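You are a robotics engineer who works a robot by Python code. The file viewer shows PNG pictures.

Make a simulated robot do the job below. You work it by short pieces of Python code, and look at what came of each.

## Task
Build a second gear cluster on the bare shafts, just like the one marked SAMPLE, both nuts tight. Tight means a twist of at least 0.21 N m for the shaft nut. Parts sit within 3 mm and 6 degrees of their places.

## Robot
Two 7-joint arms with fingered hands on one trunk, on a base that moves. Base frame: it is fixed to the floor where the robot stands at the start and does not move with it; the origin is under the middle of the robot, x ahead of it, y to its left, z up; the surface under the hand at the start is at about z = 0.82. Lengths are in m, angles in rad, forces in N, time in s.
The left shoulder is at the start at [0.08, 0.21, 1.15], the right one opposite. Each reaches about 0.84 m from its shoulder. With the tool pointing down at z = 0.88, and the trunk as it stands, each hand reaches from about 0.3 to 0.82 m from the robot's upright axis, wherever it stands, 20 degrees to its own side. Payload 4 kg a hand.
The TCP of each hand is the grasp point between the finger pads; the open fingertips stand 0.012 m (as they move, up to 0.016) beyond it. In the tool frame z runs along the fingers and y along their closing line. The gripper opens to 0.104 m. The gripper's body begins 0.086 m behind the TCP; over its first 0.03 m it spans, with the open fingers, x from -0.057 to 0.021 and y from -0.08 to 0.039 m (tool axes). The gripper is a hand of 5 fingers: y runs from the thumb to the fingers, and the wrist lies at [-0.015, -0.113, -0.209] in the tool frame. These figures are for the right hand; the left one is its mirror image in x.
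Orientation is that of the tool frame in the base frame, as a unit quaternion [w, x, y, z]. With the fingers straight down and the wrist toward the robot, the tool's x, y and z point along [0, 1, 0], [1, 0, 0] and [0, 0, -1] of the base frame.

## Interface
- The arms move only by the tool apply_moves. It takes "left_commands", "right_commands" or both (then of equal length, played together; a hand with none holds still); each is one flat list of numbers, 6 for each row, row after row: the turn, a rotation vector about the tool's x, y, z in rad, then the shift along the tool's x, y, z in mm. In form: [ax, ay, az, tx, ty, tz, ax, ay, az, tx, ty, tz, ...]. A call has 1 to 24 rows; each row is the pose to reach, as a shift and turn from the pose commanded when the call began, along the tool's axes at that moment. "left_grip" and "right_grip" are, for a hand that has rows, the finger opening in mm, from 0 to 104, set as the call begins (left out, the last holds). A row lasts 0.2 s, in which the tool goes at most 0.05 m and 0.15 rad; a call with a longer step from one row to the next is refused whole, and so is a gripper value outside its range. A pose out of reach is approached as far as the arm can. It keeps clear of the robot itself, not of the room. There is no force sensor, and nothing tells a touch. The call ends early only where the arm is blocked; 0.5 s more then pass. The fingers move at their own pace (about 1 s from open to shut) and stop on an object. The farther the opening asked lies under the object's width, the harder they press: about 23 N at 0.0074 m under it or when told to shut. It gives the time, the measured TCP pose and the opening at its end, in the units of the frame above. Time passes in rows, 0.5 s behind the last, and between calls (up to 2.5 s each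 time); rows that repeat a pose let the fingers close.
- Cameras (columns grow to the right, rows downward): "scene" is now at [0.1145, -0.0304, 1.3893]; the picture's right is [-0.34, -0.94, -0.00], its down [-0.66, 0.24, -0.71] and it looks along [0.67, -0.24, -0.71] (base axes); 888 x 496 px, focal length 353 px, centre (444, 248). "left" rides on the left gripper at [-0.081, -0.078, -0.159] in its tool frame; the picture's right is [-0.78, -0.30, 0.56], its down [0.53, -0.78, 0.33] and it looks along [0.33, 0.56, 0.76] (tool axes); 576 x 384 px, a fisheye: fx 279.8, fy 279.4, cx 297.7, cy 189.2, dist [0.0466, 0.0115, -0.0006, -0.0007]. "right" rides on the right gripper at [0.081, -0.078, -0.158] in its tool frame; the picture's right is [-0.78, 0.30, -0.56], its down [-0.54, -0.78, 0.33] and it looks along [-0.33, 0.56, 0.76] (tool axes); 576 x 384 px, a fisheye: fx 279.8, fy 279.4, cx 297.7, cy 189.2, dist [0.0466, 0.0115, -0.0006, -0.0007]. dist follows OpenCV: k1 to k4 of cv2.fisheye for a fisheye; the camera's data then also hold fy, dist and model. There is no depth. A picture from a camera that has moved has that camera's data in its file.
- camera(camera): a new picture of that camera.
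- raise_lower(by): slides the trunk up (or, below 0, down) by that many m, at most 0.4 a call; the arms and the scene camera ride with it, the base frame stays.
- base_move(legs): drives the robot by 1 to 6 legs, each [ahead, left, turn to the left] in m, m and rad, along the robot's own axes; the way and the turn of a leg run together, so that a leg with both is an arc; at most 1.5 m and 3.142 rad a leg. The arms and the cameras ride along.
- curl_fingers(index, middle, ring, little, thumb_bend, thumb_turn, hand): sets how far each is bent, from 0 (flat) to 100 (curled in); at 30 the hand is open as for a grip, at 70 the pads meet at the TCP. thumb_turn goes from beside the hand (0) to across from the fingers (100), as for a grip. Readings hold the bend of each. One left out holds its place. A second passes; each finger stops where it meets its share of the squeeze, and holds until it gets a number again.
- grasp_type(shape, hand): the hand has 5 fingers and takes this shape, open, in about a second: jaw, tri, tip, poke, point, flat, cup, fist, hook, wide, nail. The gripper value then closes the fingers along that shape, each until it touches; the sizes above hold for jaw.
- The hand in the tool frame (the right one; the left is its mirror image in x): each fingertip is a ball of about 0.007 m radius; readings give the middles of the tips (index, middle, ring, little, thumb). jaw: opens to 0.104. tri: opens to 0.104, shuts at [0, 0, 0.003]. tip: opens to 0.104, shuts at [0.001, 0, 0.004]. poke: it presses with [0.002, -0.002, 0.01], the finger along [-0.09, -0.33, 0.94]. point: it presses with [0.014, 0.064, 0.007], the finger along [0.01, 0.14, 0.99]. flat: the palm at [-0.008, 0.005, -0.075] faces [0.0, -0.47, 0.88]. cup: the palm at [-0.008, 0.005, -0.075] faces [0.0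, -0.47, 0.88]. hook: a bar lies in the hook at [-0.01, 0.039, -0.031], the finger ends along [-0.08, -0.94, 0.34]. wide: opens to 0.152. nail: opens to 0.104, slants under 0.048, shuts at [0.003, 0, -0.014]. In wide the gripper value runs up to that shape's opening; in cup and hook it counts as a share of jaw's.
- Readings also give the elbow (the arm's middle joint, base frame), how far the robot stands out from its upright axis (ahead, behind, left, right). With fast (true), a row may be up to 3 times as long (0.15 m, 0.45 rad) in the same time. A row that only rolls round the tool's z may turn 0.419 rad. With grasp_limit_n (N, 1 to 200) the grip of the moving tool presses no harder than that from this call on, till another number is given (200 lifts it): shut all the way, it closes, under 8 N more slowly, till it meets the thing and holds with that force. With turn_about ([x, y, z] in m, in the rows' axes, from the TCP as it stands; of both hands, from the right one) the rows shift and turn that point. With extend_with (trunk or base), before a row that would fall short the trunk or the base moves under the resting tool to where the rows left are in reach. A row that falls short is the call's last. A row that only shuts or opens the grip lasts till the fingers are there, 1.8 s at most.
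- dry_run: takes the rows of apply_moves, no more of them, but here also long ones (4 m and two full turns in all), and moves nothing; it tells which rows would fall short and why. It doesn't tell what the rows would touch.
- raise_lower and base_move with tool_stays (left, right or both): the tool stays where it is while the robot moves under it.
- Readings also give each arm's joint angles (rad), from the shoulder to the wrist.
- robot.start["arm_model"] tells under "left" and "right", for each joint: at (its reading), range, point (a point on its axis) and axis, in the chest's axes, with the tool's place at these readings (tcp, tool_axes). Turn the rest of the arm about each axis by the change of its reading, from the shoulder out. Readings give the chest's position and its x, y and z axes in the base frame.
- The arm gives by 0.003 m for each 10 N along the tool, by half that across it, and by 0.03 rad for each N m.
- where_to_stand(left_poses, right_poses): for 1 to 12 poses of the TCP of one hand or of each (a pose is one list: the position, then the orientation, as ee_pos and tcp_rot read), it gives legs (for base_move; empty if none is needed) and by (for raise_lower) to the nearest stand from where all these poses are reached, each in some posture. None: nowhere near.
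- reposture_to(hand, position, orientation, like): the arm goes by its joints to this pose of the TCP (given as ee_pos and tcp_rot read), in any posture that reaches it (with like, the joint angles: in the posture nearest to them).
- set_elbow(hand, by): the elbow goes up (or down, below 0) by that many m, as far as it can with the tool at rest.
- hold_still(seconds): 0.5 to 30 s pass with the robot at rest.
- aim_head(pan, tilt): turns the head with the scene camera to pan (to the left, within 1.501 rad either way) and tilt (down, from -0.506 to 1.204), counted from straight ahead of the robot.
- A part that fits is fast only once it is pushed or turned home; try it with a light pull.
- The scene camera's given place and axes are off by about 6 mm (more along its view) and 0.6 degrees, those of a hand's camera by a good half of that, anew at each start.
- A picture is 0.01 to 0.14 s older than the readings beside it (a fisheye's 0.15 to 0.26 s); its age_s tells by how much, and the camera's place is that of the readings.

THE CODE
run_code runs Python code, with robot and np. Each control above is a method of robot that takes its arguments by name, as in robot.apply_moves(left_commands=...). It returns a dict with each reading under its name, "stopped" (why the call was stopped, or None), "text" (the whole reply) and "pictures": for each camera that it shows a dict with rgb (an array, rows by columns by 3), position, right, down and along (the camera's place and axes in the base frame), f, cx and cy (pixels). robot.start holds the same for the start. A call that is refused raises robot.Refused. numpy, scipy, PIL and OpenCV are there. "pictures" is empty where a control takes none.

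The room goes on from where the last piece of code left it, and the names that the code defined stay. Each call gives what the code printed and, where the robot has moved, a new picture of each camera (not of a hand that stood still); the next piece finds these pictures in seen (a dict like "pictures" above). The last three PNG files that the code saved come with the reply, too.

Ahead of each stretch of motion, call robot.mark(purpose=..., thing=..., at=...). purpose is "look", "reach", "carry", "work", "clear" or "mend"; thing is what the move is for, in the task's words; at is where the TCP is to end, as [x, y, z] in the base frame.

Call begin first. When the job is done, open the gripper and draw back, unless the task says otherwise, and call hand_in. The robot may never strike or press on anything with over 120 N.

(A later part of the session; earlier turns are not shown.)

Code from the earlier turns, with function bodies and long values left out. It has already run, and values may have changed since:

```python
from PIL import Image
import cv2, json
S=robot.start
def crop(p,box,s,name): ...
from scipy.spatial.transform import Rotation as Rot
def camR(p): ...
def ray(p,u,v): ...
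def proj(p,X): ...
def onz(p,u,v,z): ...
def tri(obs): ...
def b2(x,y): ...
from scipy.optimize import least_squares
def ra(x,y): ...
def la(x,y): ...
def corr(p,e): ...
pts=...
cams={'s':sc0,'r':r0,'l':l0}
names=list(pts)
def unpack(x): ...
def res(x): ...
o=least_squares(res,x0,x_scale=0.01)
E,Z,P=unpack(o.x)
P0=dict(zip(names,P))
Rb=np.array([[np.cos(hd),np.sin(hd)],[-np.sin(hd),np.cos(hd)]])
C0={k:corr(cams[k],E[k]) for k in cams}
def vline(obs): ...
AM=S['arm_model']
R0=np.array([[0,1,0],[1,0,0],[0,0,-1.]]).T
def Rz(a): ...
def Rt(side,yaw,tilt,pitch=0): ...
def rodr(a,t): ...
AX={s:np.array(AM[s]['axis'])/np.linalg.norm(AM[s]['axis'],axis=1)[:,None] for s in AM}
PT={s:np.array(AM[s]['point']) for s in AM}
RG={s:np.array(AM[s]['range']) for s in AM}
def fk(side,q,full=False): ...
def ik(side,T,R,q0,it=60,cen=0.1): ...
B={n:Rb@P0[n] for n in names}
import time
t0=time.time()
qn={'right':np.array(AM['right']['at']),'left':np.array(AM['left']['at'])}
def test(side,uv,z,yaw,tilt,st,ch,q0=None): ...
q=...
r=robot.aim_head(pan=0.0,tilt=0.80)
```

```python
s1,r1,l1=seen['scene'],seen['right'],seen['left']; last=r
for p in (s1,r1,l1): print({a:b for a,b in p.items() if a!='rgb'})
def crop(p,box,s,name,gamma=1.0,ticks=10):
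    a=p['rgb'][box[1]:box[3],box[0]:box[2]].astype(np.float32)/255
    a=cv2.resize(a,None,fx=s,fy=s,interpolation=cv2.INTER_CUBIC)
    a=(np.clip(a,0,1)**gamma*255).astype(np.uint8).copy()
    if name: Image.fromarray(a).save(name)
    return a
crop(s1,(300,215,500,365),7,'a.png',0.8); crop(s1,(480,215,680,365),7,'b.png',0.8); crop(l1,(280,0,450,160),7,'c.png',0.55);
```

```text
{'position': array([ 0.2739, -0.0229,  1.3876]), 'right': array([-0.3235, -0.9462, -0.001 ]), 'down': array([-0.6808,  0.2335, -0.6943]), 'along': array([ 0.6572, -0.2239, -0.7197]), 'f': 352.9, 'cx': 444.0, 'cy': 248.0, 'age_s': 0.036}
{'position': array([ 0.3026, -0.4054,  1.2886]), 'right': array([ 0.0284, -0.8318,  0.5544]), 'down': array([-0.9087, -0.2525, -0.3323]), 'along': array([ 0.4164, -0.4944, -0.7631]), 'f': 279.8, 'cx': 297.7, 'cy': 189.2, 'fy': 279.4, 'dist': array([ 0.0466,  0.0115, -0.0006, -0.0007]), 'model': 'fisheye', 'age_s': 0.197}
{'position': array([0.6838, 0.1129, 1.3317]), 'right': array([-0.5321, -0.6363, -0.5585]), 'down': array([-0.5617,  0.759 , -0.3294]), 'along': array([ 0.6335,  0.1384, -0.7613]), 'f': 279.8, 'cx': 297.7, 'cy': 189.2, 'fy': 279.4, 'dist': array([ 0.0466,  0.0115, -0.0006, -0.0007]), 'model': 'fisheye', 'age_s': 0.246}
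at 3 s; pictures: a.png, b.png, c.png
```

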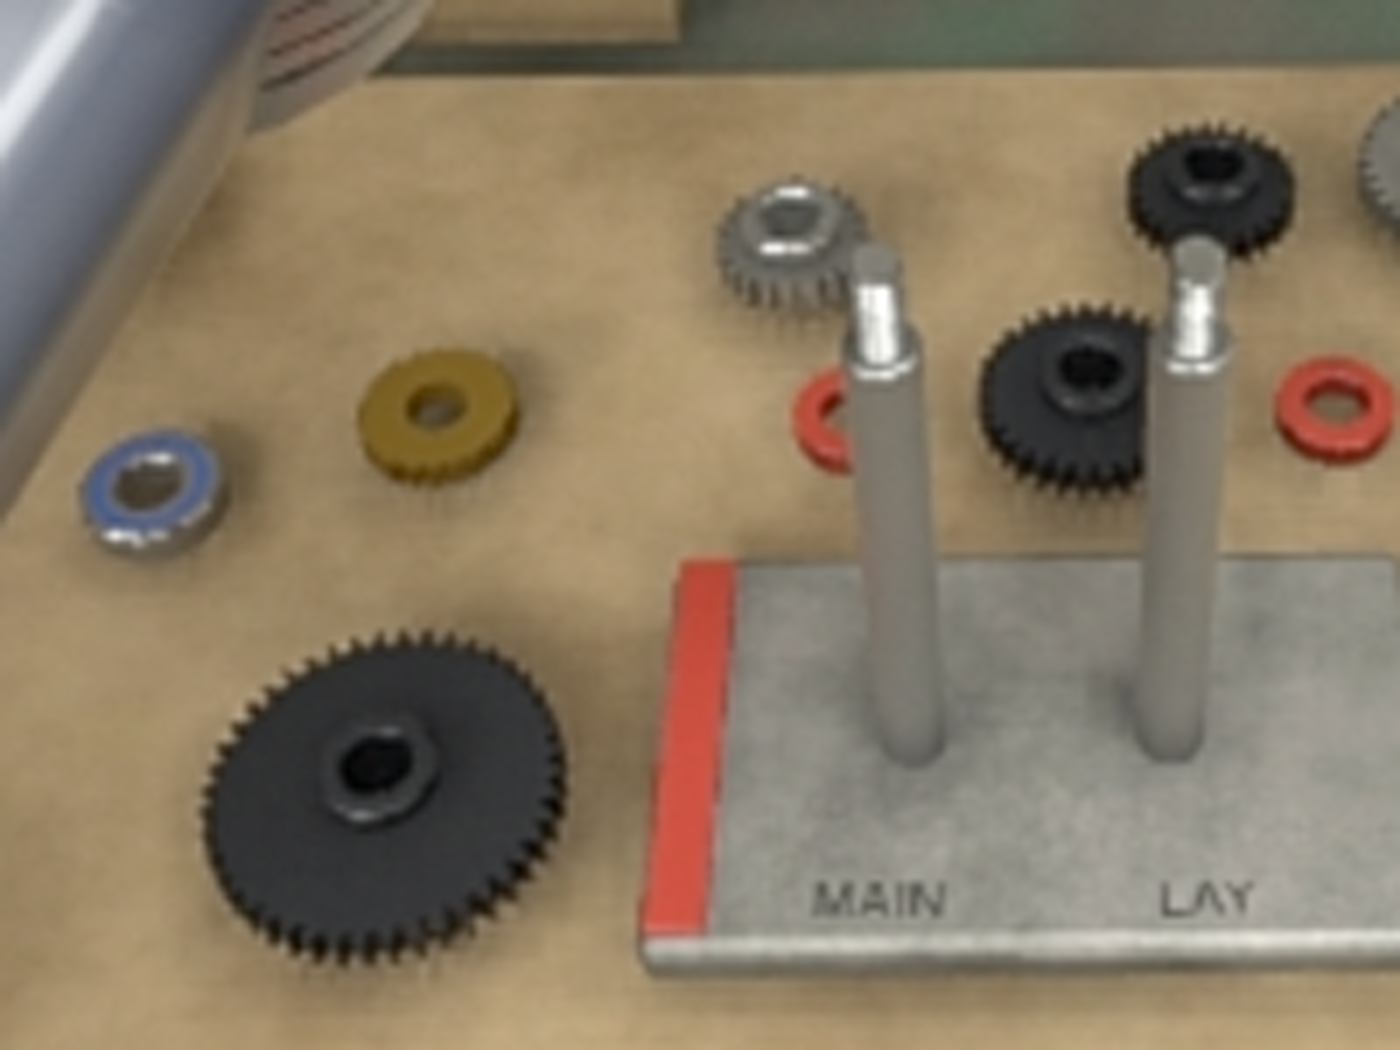

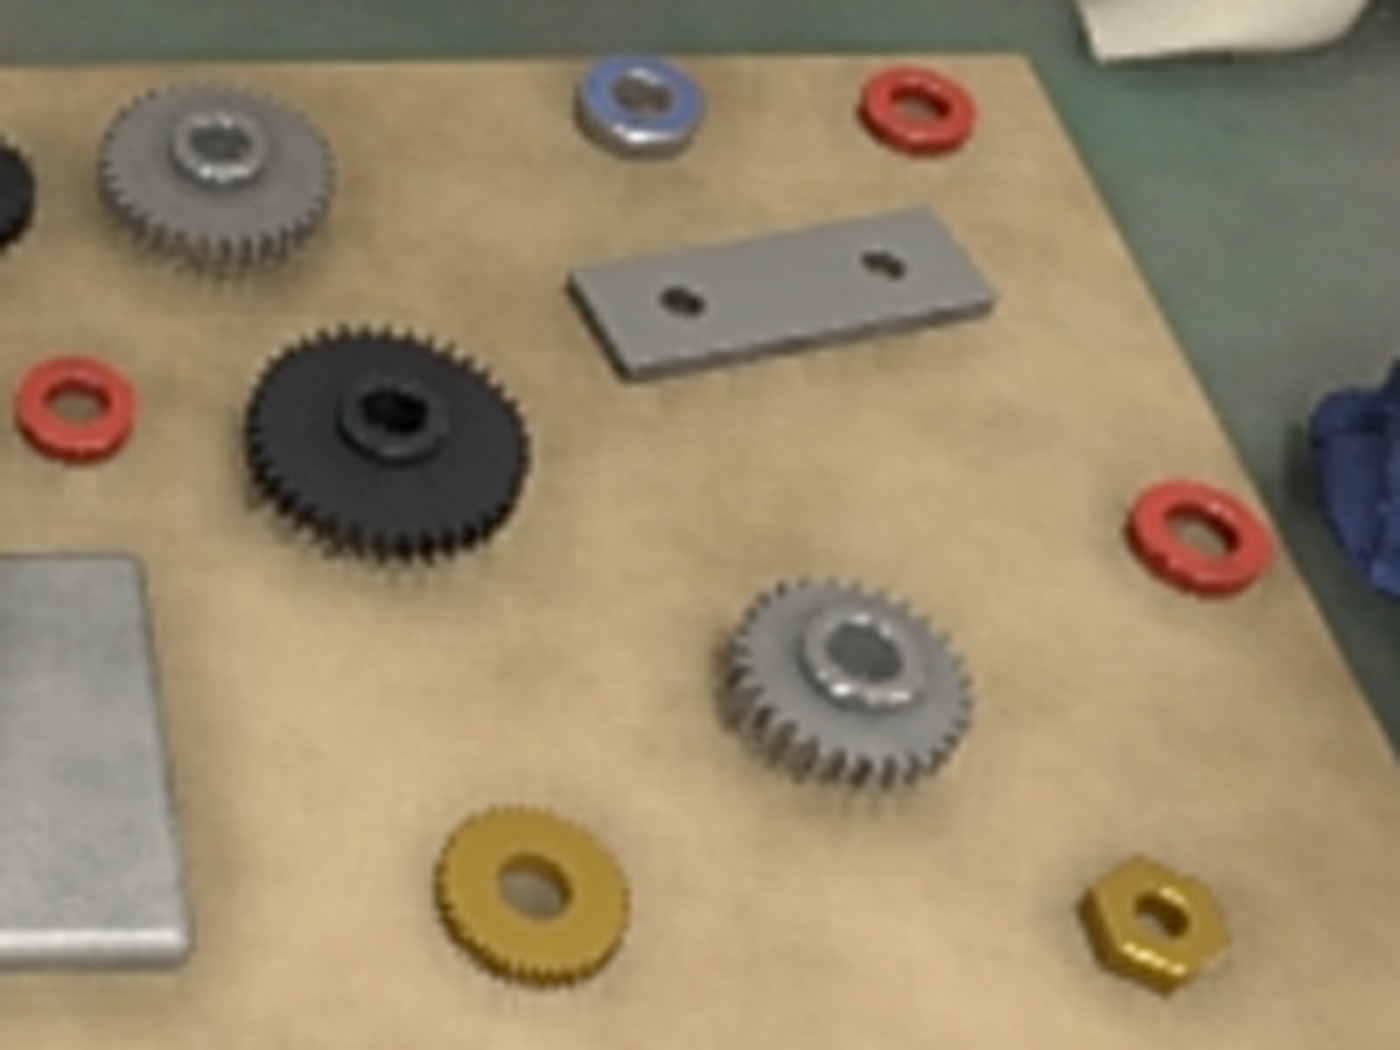

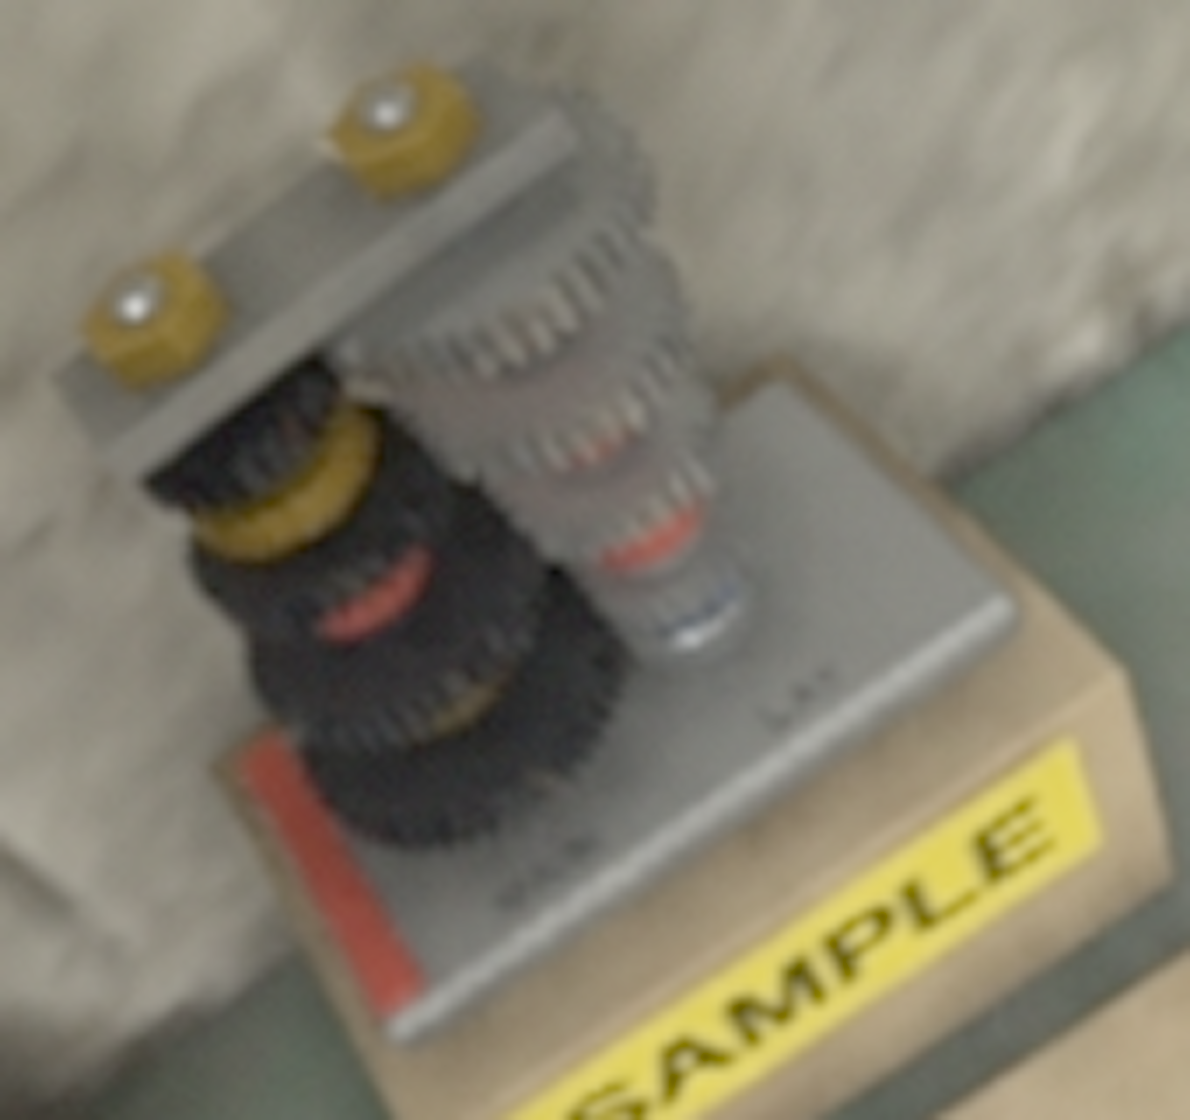

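```python
from scipy.ndimage import map_coordinates, gaussian_filter
def z7(x0,y0,s=7): return lambda x,y:(x0+(x+.5)/s-.5,y0+(y+.5)/s-.5)
A=z7(300,215);Bq=z7(480,215)
add={'bearL':[('s1',A(150,481))],'brassL':[('s1',A(437,408))],'K1':[('s1',A(375,766))],'G1':[('s1',A(789,218))],'K4':[('s1',A(1212,163))],'K3':[('s1',A(1090,367))],
'red2':[('s1',A(1335,403))],'main0':[('s1',A(911,740))],'lay0':[('s1',A(1170,737))],'maintop':[('s1',A(873,263))],'laytop':[('s1',A(1198,258))],
'G3':[('s1',Bq(219,145))],'K2':[('s1',Bq(393,411))],'bearR':[('s1',Bq(641,97))],'red4':[('s1',Bq(921,105))],'red1':[('s1',Bq(1203,532))],'G2':[('s1',Bq(864,651))],'brassR':[('s1',Bq(535,886))],'nutR':[('s1',Bq(1162,912))],
'h1':[('s1',Bq(683,300))],'h2':[('s1',Bq(884,265))],'BR':[('s1',Bq(1026,54))]}
crop(r1,(0,0,290,270),4.5,'a.png',0.8); crop(l1,(320,50,576,330),4.5,'b.png',0.8);
```

```text
at 3 s; pictures: a.png, b.png
```

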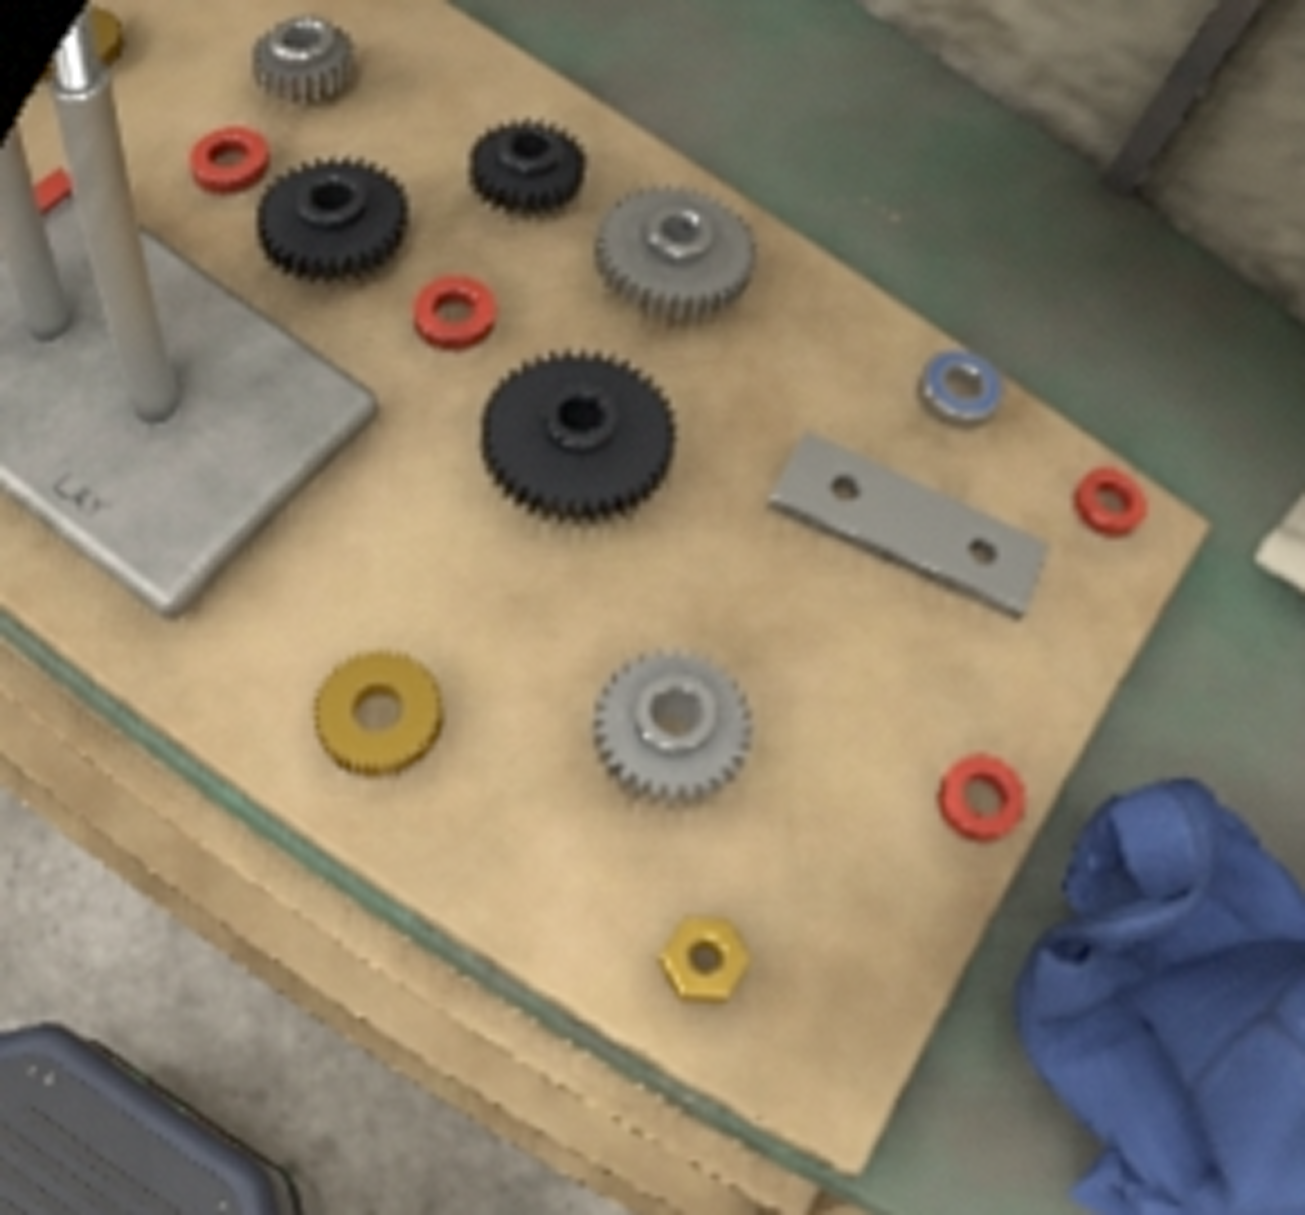

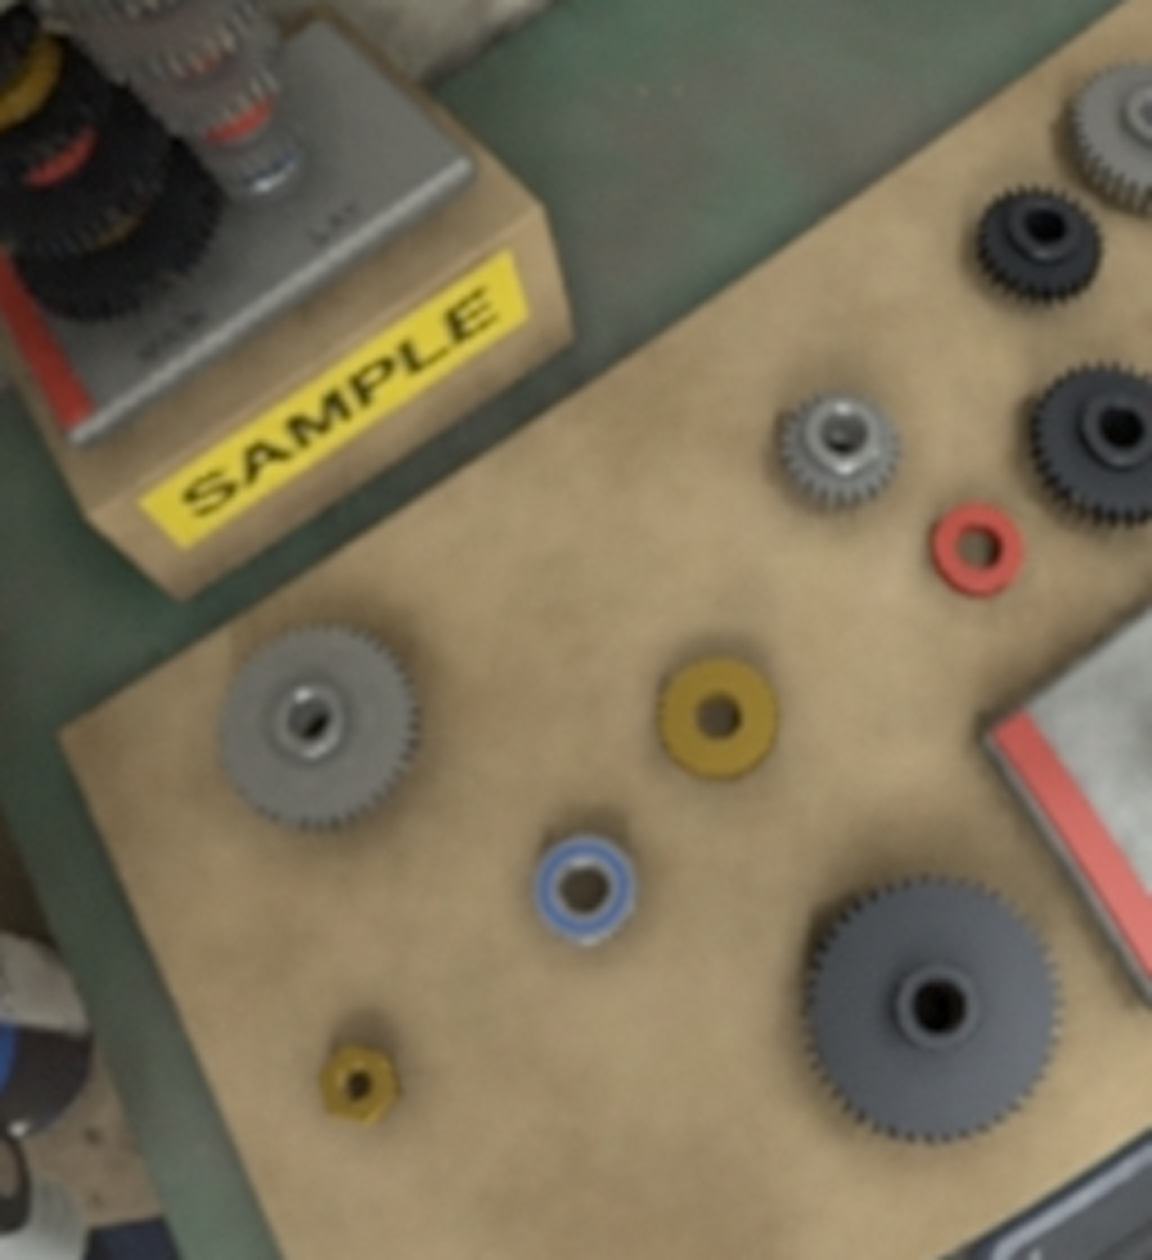

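```python
Ra=z7(0,0,4.5);La=z7(320,50,4.5)
for n,uv in {'G1':(303,39),'red3':(230,153),'K3':(332,195),'K4':(527,146),'G3':(680,227),'red2':(456,307),'K2':(581,411),'bearR':(962,383),'red4':(1111,498),'h1':(845,487),'h2':(983,550),'brassR':(377,707),'G2':(676,712),'red1':(984,795),'nutR':(705,958),'BR':(1210,524),'FR':(860,1174),'lay0':(155,402),'main0':(48,322)}.items(): add.setdefault(n,[]).append(('r1',Ra(*uv)))
for n,uv in {'G4':(308,719),'G1':(844,432),'K4':(1046,229),'K3':(1122,427),'red3':(980,548),'brassL':(718,716),'bearL':(584,888),'K1':(939,1006),'nutL':(357,1084),'BL':(60,736)}.items(): add.setdefault(n,[]).append(('l1',La(*uv)))
for n in add: pts[n][1].extend(add[n])
cams.update(s1=s1,r1=r1,l1=l1)
def res(x):
    E,Z,P=unpack(x); C={k:corr(cams[k],E[k[0]]) for k in cams}; r=[]
    for n,p in zip(names,P):
        for c,uv in pts[n][1]: r+=list((proj(C[c],[*p,Z[pts[n][0]]])-uv)/0.4)
    r+=list(E['s']/np.array([.004,.004,.01,.007,.007,.007]))
    for k in 'rl': r+=list(E[k]/np.array([.002,.002,.005,.004,.004,.004]))
    return np.array(r)
o=least_squares(res,o.x,x_scale=0.01); E,Z,P=unpack(o.x)
print(E,Z,np.sqrt(np.mean(o.fun**2)))
P0=dict(zip(names,P))
C={k:corr(cams[k],E[k[0]]) for k in cams}
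for n in names: print(n,P0[n],[(c,np.round(proj(C[c],[*P0[n],Z[pts[n][0]]])-uv,1).tolist()) for c,uv in pts[n][1]])
```

```text
{'s': array([ 0.0004, -0.0016, -0.0162, -0.0085, -0.0072,  0.0118]), 'r': array([ 0.0009, -0.0012, -0.0013, -0.0019, -0.0032, -0.0006]), 'l': array([ 0.0047, -0.0009, -0.0064,  0.    ,  0.0091, -0.0003])} {'b': np.float64(0.8381969167162776), 'base': np.float64(0.8542164802027757), 'bear': np.float64(0.8508985206420563), 'br': np.float64(0.8492424748573781), 'brass': np.float64(0.8480359671203009), 'hub': np.float64(0.8665355079224428), 'nut': np.float64(0.8507985812375113), 'red': np.float64(0.847292283015657), 'top': np.float64(1.0322663514062098)} 0.695961544953982
nutR [ 0.4307 -0.429 ] [('s', [0.6, 0.7]), ('r', [0.1, -0.3]), ('s1', [-0.1, 0.2]), ('r1', [0.1, -0.5])]
nutL [0.764  0.1867] [('s', [-0.4, 0.1]), ('l', [0.2, -0.3]), ('l1', [0.0, -0.1])]
brassR [ 0.4881 -0.2923] [('s', [0.1, 0.1]), ('r', [0.2, -0.2]), ('s1', [-0.1, 0.2]), ('r1', [0.0, 0.1])]
brassL [ 0.7537 -0.0046] [('s', [0.1, 0.1]), ('l', [0.0, -0.1]), ('r', [-0.6, 0.1]), ('s1', [0.0, -0.4]), ('l1', [-0.0, -0.2])]
bearR [ 0.7197 -0.4716] [('s', [0.1, -0.1]), ('r', [-0.1, -0.1]), ('s1', [-0.1, -0.0]), ('r1', [0.0, 0.1])]
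bearL [0.7511 0.0766] [('s', [-0.2, -0.0]), ('l', [0.1, 0.1]), ('s1', [0.1, -0.0]), ('l1', [-0.0, -0.1])]
red1 [ 0.5211 -0.521 ] [('s', [0.4, 0.0]), ('r', [0.2, -0.4]), ('s1', [-0.3, 0.0]), ('r1', [-0.1, 0.3])]
red2 [ 0.6672 -0.2504] [('s', [0.2, -0.2]), ('r', [0.0, -0.3]), ('s1', [0.1, -0.1]), ('r1', [-0.3, 0.1])]
red3 [ 0.7111 -0.1178] [('r', [-0.1, -0.2]), ('l', [0.4, 0.0]), ('r1', [-0.1, 0.3]), ('l1', [-0.4, -0.2])]
red4 [ 0.689  -0.5555] [('s', [0.0, -0.1]), ('s1', [-0.4, 0.1]), ('r1', [0.2, 0.4])]
K1 [0.6277 0.0293] [('s', [-0.3, 0.1]), ('l', [0.2, 0.3]), ('r', [0.2, -0.5]), ('s1', [0.2, -0.5]), ('l1', [0.2, 0.2])]
K2 [ 0.6214 -0.3239] [('s', [-0.1, 0.6]), ('r', [0.2, -0.2]), ('s1', [-0.1, -0.3]), ('r1', [0.1, 0.3])]
K3 [ 0.6882 -0.1822] [('r', [0.5, 0.2]), ('s1', [0.0, 0.2]), ('r1', [-0.3, -0.0]), ('l1', [-0.1, 0.1])]
K4 [ 0.7515 -0.2452] [('s', [-0.5, 0.6]), ('r', [0.4, 0.4]), ('l', [-0.3, -0.1]), ('s1', [-0.1, 0.4]), ('r1', [0.0, -0.1]), ('l1', [0.0, -0.3])]
G1 [ 0.7748 -0.1183] [('r', [0.6, 0.4]), ('l', [0.2, 0.1]), ('s1', [0.2, -0.3]), ('r1', [-0.4, -0.7]), ('l1', [0.0, 0.4])]
G2 [ 0.5101 -0.3968] [('s', [0.8, -0.1]), ('r', [0.1, -0.4]), ('s1', [-0.0, 0.3]), ('r1', [-0.3, -0.2])]
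G3 [ 0.7338 -0.3265] [('s', [-0.0, 0.3]), ('r', [-0.2, 0.0]), ('s1', [-0.1, -0.6]), ('r1', [0.1, 0.3])]
G4 [0.8733 0.0969] [('s', [0.2, 0.3]), ('l', [-0.3, -0.0]), ('l1', [0.1, -0.0])]
h1 [ 0.6408 -0.4353] [('s', [-0.1, -0.3]), ('r', [-0.1, -0.1]), ('s1', [-0.0, 0.1]), ('r1', [0.1, 0.2])]
h2 [ 0.633  -0.5001] [('s', [0.1, -0.3]), ('r', [-0.1, -0.1]), ('s1', [-0.1, -0.1]), ('r1', [-0.0, 0.3])]
FR [ 0.3682 -0.497 ] [('s', [0.3, -0.3]), ('r', [0.3, 0.1]), ('r1', [-0.6, -0.1])]
FL [0.6362 0.2894] [('s', [-0.3, -0.1]), ('l', [0.3, -0.1])]
BL [0.972  0.1755] [('s', [0.4, 0.1]), ('l', [-0.1, 0.5]), ('l1', [-0.1, -0.2])]
BR [ 0.7048 -0.6122] [('s', [0.1, -0.2]), ('s1', [-0.5, 0.1]), ('r1', [0.2, 0.5])]
lay0 [ 0.5759 -0.162 ] [('s', [0.1, -0.4]), ('r', [-0.3, -0.0]), ('s1', [-0.2, -0.2]), ('r1', [0.1, 0.4])]
main0 [ 0.5974 -0.1   ] [('s', [-0.0, 0.1]), ('r', [-0.6, 0.1]), ('s1', [0.1, -0.4]), ('r1', [0.3, -0.1])]
laytop [ 0.5763 -0.1625] [('s', [0.0, 0.1]), ('r', [0.2, -0.1]), ('s1', [-0.0, 0.2])]
maintop [ 0.5975 -0.1   ] [('s', [-0.0, -0.2]), ('s1', [0.0, 0.1])]
at 3 s; pictures: none, as the robot has not moved
```

```python
robot.mark(purpose='reach',thing='bearing for the MAIN shaft',at=[0.751,0.077,0.846])
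r=robot.grasp_type(shape='tip',hand='left'); last=r
print(r['text'])
```

```text
t: 4.1
left_ee_pos: [0.7821, 0.1629, 1.1736]
left_tcp_rot: [-0.001, 0.814, 0.581, 0.0]
left_grip_width: 0.1034
left_shape: tip
left_bend: [30.0, 90.0, 92.0, 92.0, 30.0, 97.0]
left_fingertips: [[-0.0012, 0.0583, 0.0029], [0.0092, -0.0029, -0.044], [0.0249, -0.0078, -0.0497], [0.0366, -0.0091, -0.0553], [-0.0003, -0.0589, 0.0022]]
left_joint angles: [-0.316, 1.902, 1.084, 1.365, -1.225, -1.784, -0.974]
left_elbow: [0.5232, 0.0008, 1.2372]
right_ee_pos: [0.3501, -0.507, 1.1305]
right_tcp_rot: [-0.001, 0.814, 0.581, 0.0]
right_grip_width: 0.1037
right_shape: jaw
right_bend: [30.0, 30.0, 30.0, 30.0, 30.0, 97.0]
right_fingertips: [[0.0058, 0.0575, 0.0025], [-0.0115, 0.0595, 0.0033], [-0.0285, 0.0593, -0.0003], [-0.0431, 0.0571, -0.0191], [0.0003, -0.0593, 0.0026]]
right_joint angles: [1.48, 1.381, -0.503, 1.805, 1.45, -2.011, 0.12]
right_elbow: [0.0911, -0.4879, 1.0732]
trunk travel left (down, up): [-0.525, 0.315]
robot x, y, heading: [0.1613, 0.0176, -0.336]
stands out: [0.607, 0.27, 0.403, 0.56]
chest position: [0.1652, 0.0139, 1.1498]
chest axes: [[0.9459, -0.3245, -0.0022], [0.3245, 0.9459, 0.001], [0.0018, -0.0017, 1.0]]
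head pan, tilt: [0.002, 0.801]
at 4 s; pictures: scene
```

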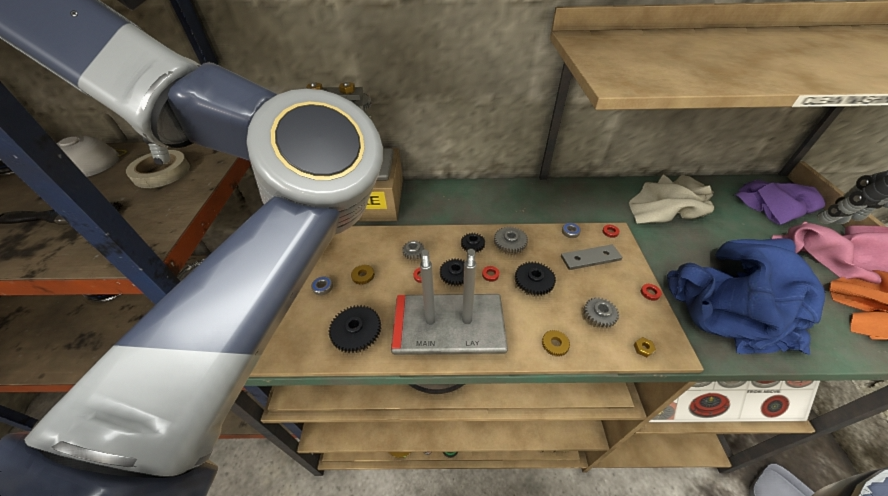

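```python
from scipy.spatial.transform import Slerp
HD=-19.1
def RW(side,yaw,tilt,pitch=0): return Rt(side,yaw+HD,tilt,pitch)
Rb=Rz(np.radians(HD)).T
def bw(u,v,z): return Rb.T@np.array([u,v,z])
def q2R(q): return Rot.from_quat([q[1],q[2],q[3],q[0]]).as_matrix()
def meas(r,side): return np.array(r[side+'_ee_pos'],float),q2R(r[side+'_tcp_rot'])
cmd={s:meas(last,s) for s in ('left','right')}
def plan(side,vias,start=None,sm=1.0):
    T,R=cmd[side] if start is None else start
    Ts=[T];Rs=[R];ts=[0.]
    for v in vias:
        T2=np.array(v[0],float);R2=Rs[-1] if v[1] is None else v[1]; st=v[2] if len(v)>2 else 0.044
        ang=np.linalg.norm(Rot.from_matrix(Rs[-1].T@R2).as_rotvec())
        ts.append(ts[-1]+max(np.linalg.norm(T2-Ts[-1])/st,ang/min(0.135,max(st*5,0.04)),1e-3)); Ts.append(T2);Rs.append(R2)
    ts=np.array(ts);Ts=np.array(Ts); n=int(np.ceil(ts[-1]+sm-1e-6)); k=ts[-1]/(n-sm) if n>sm else 1
    sl=Slerp(ts,Rot.from_matrix(Rs)); out=[]
    for i in range(1,n+1):
        tt=np.clip((i-np.linspace(0,sm,9))*k,0,ts[-1])
        out.append((np.array([np.interp(tt,ts,Ts[:,j]).mean() for j in range(3)]),sl(tt).mean().as_matrix()))
    out[-1]=(Ts[-1],Rs[-1]); return out
def rows(side,poses):
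    T,R=cmd[side]; o=[]
    for t,r in poses: o+=list(Rot.from_matrix(R.T@r).as_rotvec())+list(R.T@(t-T)*1000)
    return [float(x) for x in o]
LOG=[]
def brief(r,side):
    T,R=meas(r,side); Tc,Rc=cmd[side]
    print(side,'t',r['t'],'pos',T,'d_mm',np.round((T-Tc)*1000,1),'drot',np.round(np.degrees(Rot.from_matrix(R@Rc.T).as_rotvec()),2),'grip',r[side+'_grip_width'],'\n  tips',r[side+'_fingertips'][0],r[side+'_fingertips'][4],'q',r[side+'_joint angles'],'elbow(b)',Rb@np.array(r[side+'_elbow']),'chest z',r['chest position'][2],'STOP' if r['stopped'] else '',r['stopped'] or '')
def play(left=None,right=None,lg=None,rg=None,quiet=False,**kw):
    global last
    P={s:list(p) for s,p in (('left',left),('right',right)) if p is not None}
    n=max(len(p) for p in P.values())
    for s in P: P[s]+= [P[s][-1]]*(n-len(P[s]))
    for i in range(0,n,24):
        a={s+'_commands':rows(s,P[s][i:i+24]) for s in P}
        if i==0:
            if lg is not None: a['left_grip']=float(lg)
            if rg is not None: a['right_grip']=float(rg)
        r=robot.apply_moves(**a,**kw); last=r; LOG.append(r)
        for s in P: cmd[s]=P[s][i:i+24][-1]
        if not quiet or r['stopped']:
            for s in P: brief(r,s)
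        if r['stopped']:
            print(r['text'][:400])
            for s in P: cmd[s]=meas(r,s)
            raise RuntimeError('stopped')
    return r
def dry(side,poses):
    idx=np.unique(np.linspace(0,len(poses)-1,min(24,len(poses))).astype(int))
    r=robot.dry_run(**{side+'_commands':rows(side,[poses[i] for i in idx])}); print(len(poses),'rows:',r['text'][:600])
def mark(p,t,at): robot.mark(purpose=p,thing=t,at=[round(float(x),4) for x in at])
q=vline([(C['s'],65,95),(C['s1'],75,195),(C['l'],270,95)]); print('upright',Rb[:2,:2]@q)
print({n:np.round(Rb[:2,:2]@P0[n],3).tolist() for n in names})
hov=np.r_[P0['bearL'],0.90]
pl=plan('left',[(hov+[0,0,.05],RW('left',0,30)),(hov,None,.025)])
dry('left',pl)
def chest(r): return np.array(r['chest position']),np.array(r['chest axes']).T
def ikw(side,T,R,q0=None,**k):
    c,Rc=chest(last); q0=last[side+'_joint angles'] if q0 is None else q0
    q,e,m=ik(side,Rc.T@(T-c),Rc.T@R,q0,**k); p=fk(side,q,True)[2]@Rc.T+c
    return q,e,m,p@Rb.T
q=None
for T,R in pl: q,e,m,p=ikw('left',T,R,q,it=10,cen=0)
print(q,e,m,p)
print(ikw('left',*pl[-1]))
```

```text
upright [0.6561 0.5892]
{'nutR': [0.547, -0.264], 'nutL': [0.661, 0.426], 'brassR': [0.557, -0.116], 'brassL': [0.714, 0.242], 'bearR': [0.834, -0.21], 'bearL': [0.685, 0.318], 'red1': [0.663, -0.322], 'red2': [0.712, -0.018], 'red3': [0.711, 0.121], 'red4': [0.833, -0.299], 'K1': [0.584, 0.233], 'K2': [0.693, -0.103], 'K3': [0.71, 0.053], 'K4': [0.79, 0.014], 'G1': [0.771, 0.142], 'G2': [0.612, -0.208], 'G3': [0.8, -0.068], 'G4': [0.793, 0.377], 'h1': [0.748, -0.202], 'h2': [0.762, -0.265], 'FR': [0.511, -0.349], 'FL': [0.506, 0.482], 'BL': [0.861, 0.484], 'BR': [0.866, -0.348], 'lay0': [0.597, 0.035], 'main0': [0.597, 0.101], 'laytop': [0.598, 0.035], 'maintop': [0.597, 0.101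]}
9 rows: every row is in reach
left fingertips at the last pose, as now bent (base frame): [[0.805, 0.057, 0.898], [0.758, 0.107, 0.933], [0.759, 0.125, 0.931], [0.762, 0.138, 0.929], [0.695, 0.097, 0.899]]
[-0.381   1.4994  1.7787  1.6193 -0.7173 -1.6211 -1.1408] 2.3270938784301506e-16 0.3860485141599703 [[0.2283 0.2786 1.2199]
 [0.2283 0.2786 1.1499]
 [0.3117 0.2455 1.1436]
 [0.4994 0.1498 1.1327]
 [0.5096 0.2457 1.1149]
 [0.5713 0.4358 1.0737]
 [0.6134 0.4078 1.0252]]
(array([-0.3801,  1.5035,  1.7826,  1.6193, -0.7215, -1.6183, -1.144 ]), np.float64(4.003299588237624e-16), np.float64(0.38880540883422565), array([[0.2283, 0.2786, 1.2199],
       [0.2283, 0.2786, 1.1499],
       [0.3118, 0.2456, 1.1439],
       [0.4996, 0.15  , 1.134 ],
       [0.5097, 0.2459, 1.1158],
       [0.5713, 0.4358, 1.0737],
       [0.6134, 0.4078, 1.0252]]))
at 4 s; pictures: scene
```

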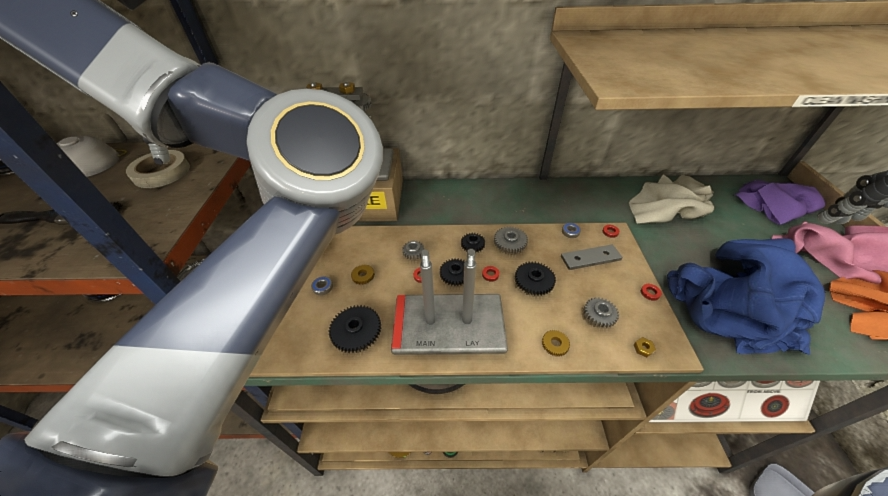

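```python
c,Rc=chest(last); qa=np.array(last['left_joint angles'])
for q0 in ([1.0,1.2,-0.6,1.6,1.2,-1.4,0.3],[0.5,0.9,0,1.6,0.5,-1.2,0.],[1.2,1.5,-1.2,1.6,1.4,-1.0,0.3]):
    q,e,m,p=ikw('left',hov+[0,0,0.03],RW('left',0,30),q0,cen=0.02)
    print(q,e,m,'elbow',p[3])
    for a in np.linspace(0,1,7):
        T,R,pp,_=fk('left',qa+(q-qa)*a,True); print('   ',Rb@(Rc@T+c),'wrist',Rb@(Rc@pp[5]+c),'elbow',Rb@(Rc@pp[3]+c))
```

```text
[ 1.0213  0.8152 -0.864   1.6404  1.0763 -1.3926  0.3204] 1.3561439208615223e-16 0.6144904481985307 elbow [0.3241 0.4655 0.9348]
    [0.6846 0.411  1.1748] wrist [0.5711 0.4257 1.3839] elbow [0.4956 0.1735 1.2386]
    [0.6993 0.4956 1.2312] wrist [0.5385 0.4437 1.3993] elbow [0.5246 0.238  1.1804]
    [0.7154 0.5267 1.2704] wrist [0.5319 0.4383 1.3943] elbow [0.5261 0.3099 1.1225]
    [0.7449 0.512  1.2527] wrist [0.548  0.4303 1.3594] elbow [0.5    0.3772 1.0673]
    [0.7674 0.4708 1.1646] wrist [0.5706 0.4308 1.2931] elbow [0.4517 0.4296 1.0169]
    [0.7496 0.4078 1.0365] wrist [0.5814 0.437  1.203 ] elbow [0.3896 0.46   0.9726]
    [0.6847 0.3182 0.93  ] wrist [0.5712 0.4357 1.1036] elbow [0.3241 0.4655 0.9348]
[ 0.4925  0.63   -0.0894  1.6404  0.7104 -1.6994  0.0759] 2.0602619669610413e-16 0.3077171044477751 elbow [0.3688 0.3566 0.8959]
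    [0.6846 0.411  1.1748] wrist [0.5711 0.4257 1.3839] elbow [0.4956 0.1735 1.2386]
    [0.7076 0.4518 1.172 ] wrist [0.5667 0.4379 1.3639] elbow [0.5201 0.2102 1.1731]
    [0.7273 0.4721 1.16  ] wrist [0.5687 0.443  1.3356] elbow [0.5247 0.2529 1.1068]
    [0.743  0.4681 1.1273] wrist [0.5753 0.4448 1.2951] elbow [0.5089 0.2947 1.0432]
    [0.7471 0.44   1.0697] wrist [0.5815 0.4453 1.2411] elbow [0.4746 0.3292 0.9851]
    [0.7294 0.3892 0.9966] wrist [0.5815 0.4435 1.1755] elbow [0.426  0.351  0.9354]
    [0.6847 0.3182 0.93  ] wrist [0.5712 0.4357 1.1036] elbow [0.3688 0.3566 0.8959]
[ 1.2354  1.1946 -1.3806  1.6403  1.4225 -0.9941  0.4619] 2.1983247597400894e-16 0.6320910177922863 elbow [0.3003 0.5475 1.0363]
    [0.6846 0.411  1.1748] wrist [0.5711 0.4257 1.3839] elbow [0.4956 0.1735 1.2386]
    [0.6931 0.5132 1.2978] wrist [0.5117 0.4376 1.4328] elbow [0.5237 0.25   1.1981]
    [0.6998 0.5187 1.3993] wrist [0.4947 0.408  1.4494] elbow [0.5236 0.3345 1.1593]
    [0.7445 0.4595 1.4004] wrist [0.5212 0.3784 1.4207] elbow [0.4949 0.415  1.1234]
    [0.7917 0.4015 1.277 ] wrist [0.5647 0.3764 1.3452] elbow [0.4426 0.4812 1.0912]
    [0.7743 0.3635 1.088 ] wrist [0.5892 0.4029 1.233 ] elbow [0.3746 0.5263 1.0624]
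    [0.6847 0.3182 0.93  ] wrist [0.5712 0.4357 1.1036] elbow [0.3003 0.5475 1.0363]
at 4 s; pictures: none, as the robot has not moved
```

```python
def jpath(side,qa,q,n=6):
    c,Rc=chest(last)
    for a in np.linspace(0,1,n):
        T,R,pp,_=fk(side,qa+(q-qa)*a,True); print('   ',Rb@(Rc@T+c),'wrist',Rb@(Rc@pp[5]+c),'elbow',Rb@(Rc@pp[3]+c))
mid=bw(0.69,0.30,1.03)
for q0 in ([0.1,1.2,0.7,1.6,-0.1,-2.0,-0.4],[0.4,0.9,0.1,1.6,0.5,-1.9,0.]):
    q,e,m,p=ikw('left',mid,RW('left',0,30,10),q0,cen=0.0)
    print(q,e,m); jpath('left',qa,q)
    q2,e,m,p=ikw('left',hov,RW('left',0,30),[1.1,1.0,-1.1,1.6,1.2,-1.2,0.4],cen=0.0)
    print(q2,e,m); jpath('left',q,q2)
```

```text
[-0.3551  1.469   1.1996  1.504  -0.7148 -1.9982 -0.6012] 1.5042476649520555e-16 0.00892738028765483
    [0.6846 0.411  1.1748] wrist [0.5711 0.4257 1.3839] elbow [0.4956 0.1735 1.2386]
    [0.6938 0.3849 1.1427] wrist [0.5853 0.4227 1.3517] elbow [0.5009 0.1691 1.2139]
    [0.6985 0.3605 1.112 ] wrist [0.5961 0.4204 1.3189] elbow [0.5041 0.1654 1.1887]
    [0.6991 0.338  1.0829] wrist [0.6035 0.4187 1.2858] elbow [0.5052 0.1623 1.1633]
    [0.6962 0.3178 1.0555] wrist [0.6076 0.4178 1.253 ] elbow [0.5043 0.16   1.1377]
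    [0.69 0.3  1.03] wrist [0.6084 0.4176 1.2207] elbow [0.5013 0.1584 1.1122]
[ 1.1679  0.9    -1.1529  1.6196  1.1897 -1.1822  0.3432] 1.4368508420960473e-16 0.6995838477998213
    [0.69 0.3  1.03] wrist [0.6084 0.4176 1.2207] elbow [0.5013 0.1584 1.1122]
    [0.7355 0.4235 1.124 ] wrist [0.5679 0.4496 1.2916] elbow [0.5172 0.2515 1.0712]
    [0.7559 0.4564 1.1839] wrist [0.5568 0.4391 1.3138] elbow [0.4981 0.3443 1.0346]
    [0.7728 0.4287 1.1482] wrist [0.5725 0.4257 1.2775] elbow [0.4483 0.4221 1.0036]
    [0.7559 0.3813 1.0289] wrist [0.5865 0.428  1.1901] elbow [0.3783 0.4746 0.9782]
    [0.6847 0.3182 0.9   ] wrist [0.5712 0.4357 1.0736] elbow [0.301  0.4976 0.9572]
[ 0.47    1.0008 -0.1771  1.5044  0.7884 -1.9619  0.384 ] 3.582899733442556e-16 0.04519550626728219
    [0.6846 0.411  1.1748] wrist [0.5711 0.4257 1.3839] elbow [0.4956 0.1735 1.2386]
    [0.7115 0.4386 1.2033] wrist [0.558  0.4354 1.3857] elbow [0.521  0.2176 1.1817]
    [0.7336 0.4349 1.211 ] wrist [0.5599 0.4322 1.3743] elbow [0.5277 0.2681 1.1244]
    [0.7466 0.4036 1.18  ] wrist [0.5745 0.4252 1.3436] elbow [0.5152 0.318  1.069 ]
    [0.7364 0.3557 1.1116] wrist [0.5939 0.4202 1.2916] elbow [0.4853 0.361  1.0175]
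    [0.69 0.3  1.03] wrist [0.6084 0.4176 1.2207] elbow [0.4421 0.392  0.9715]
[ 1.1679  0.9    -1.1529  1.6196  1.1897 -1.1822  0.3432] 1.4368508420960473e-16 0.6995838477998213
    [0.69 0.3  1.03] wrist [0.6084 0.4176 1.2207] elbow [0.4421 0.392  0.9715]
    [0.7009 0.3113 1.0139] wrist [0.6052 0.4188 1.2041] elbow [0.4195 0.422  0.9675]
    [0.7059 0.3186 0.9917] wrist [0.6014 0.4214 1.1797] elbow [0.3934 0.4479 0.9642]
    [0.7048 0.3221 0.964 ] wrist [0.5954 0.4255 1.1489] elbow [0.3644 0.4693 0.9615]
    [0.6975 0.3219 0.9327] wrist [0.5857 0.4307 1.113 ] elbow [0.3333 0.4859 0.9591]
    [0.6847 0.3182 0.9   ] wrist [0.5712 0.4357 1.0736] elbow [0.301  0.4976 0.9572]
at 4 s; pictures: none, as the robot has not moved
```

```python
def R2q(R):
    x,y,z,w=Rot.from_matrix(R).as_quat(); return [float(w),float(x),float(y),float(z)]
def repost(side,T,R,like):
    global last
    r=robot.reposture_to(hand=side,position=[float(x) for x in T],orientation=R2q(R),like=[float(x) for x in like]); last=r; LOG.append(r)
    cmd[side]=(np.array(T),R); brief(r,side); return r
def snap(c):
    r=robot.camera(camera=c); p=r['pictures'][c]; p['rd']=last; return p
mark('reach','bearing for the MAIN shaft',[*P0['bearL'],0.846])
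repost('left',mid,RW('left',0,30,10),[0.47,1.0,-0.18,1.5,0.79,-1.96,0.38])
```

```text
left t 8.6 pos [0.7504 0.0567 1.0301] d_mm [ 0.2 -1.   0.1] drot [-0.11 -0.07 -0.03] grip 0.1041 
  tips [-0.0002, 0.0579, 0.0016] [-0.0007, -0.0608, 0.0026] q [0.867, 1.192, -0.794, 1.506, 1.274, -1.621, 0.595] elbow(b) [0.3908 0.4955 1.0239] chest z 1.1489
at 9 s; pictures: scene, left
```

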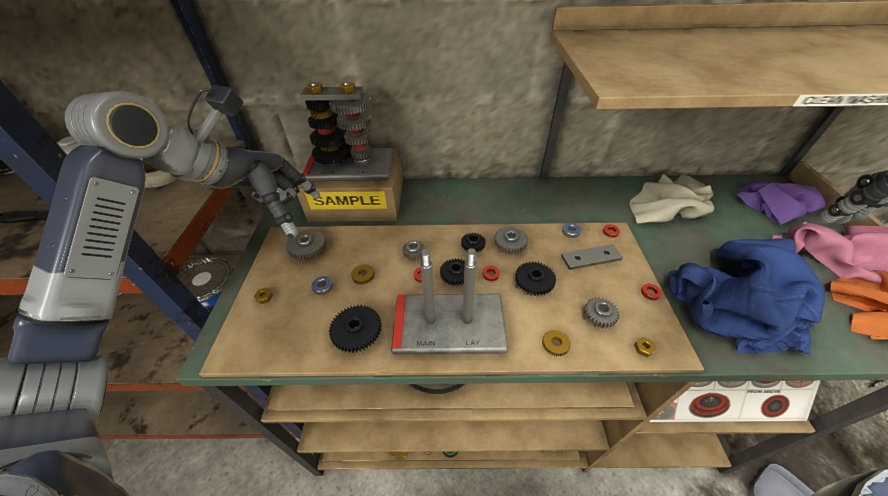

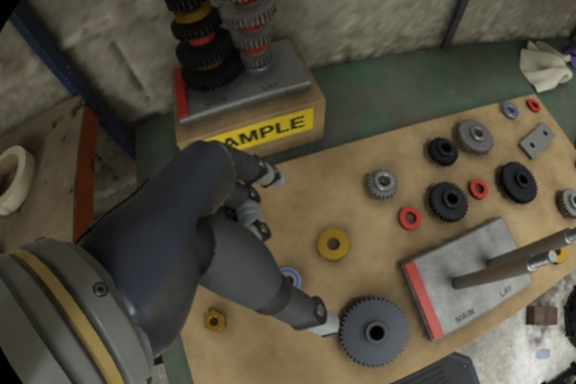

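```python
s2,l2=seen['scene'],seen['left']; l2['rd']=last; s2['rd']=last
crop(l2,(140,0,340,160),6,'b.png',0.55); crop(s2,(180,70,410,250),5,'c.png',0.6)
hov=np.r_[P0['bearL'],0.89]
play(left=plan('left',[(hov+[0,0,.04],RW('left',0,30)),(hov,None,.025)]),lg=56)
l3=snap('left'); crop(l3,(150,100,576,384),3,'a.png',0.8);
```

```text
left t 10.0 pos [0.7501 0.0785 0.8878] d_mm [-1.   1.9 -2.2] drot [ 0.05  0.32 -0.12] grip 0.0457 
  tips [-0.0003, 0.0265, 0.0025] [-0.0008, -0.0298, 0.0032] q [1.077, 0.742, -0.944, 1.614, 1.059, -1.314, 0.25] elbow(b) [0.3049 0.4586 0.9193] chest z 1.1494
at 10 s; pictures: scene, left, b.png, c.png, a.png
```

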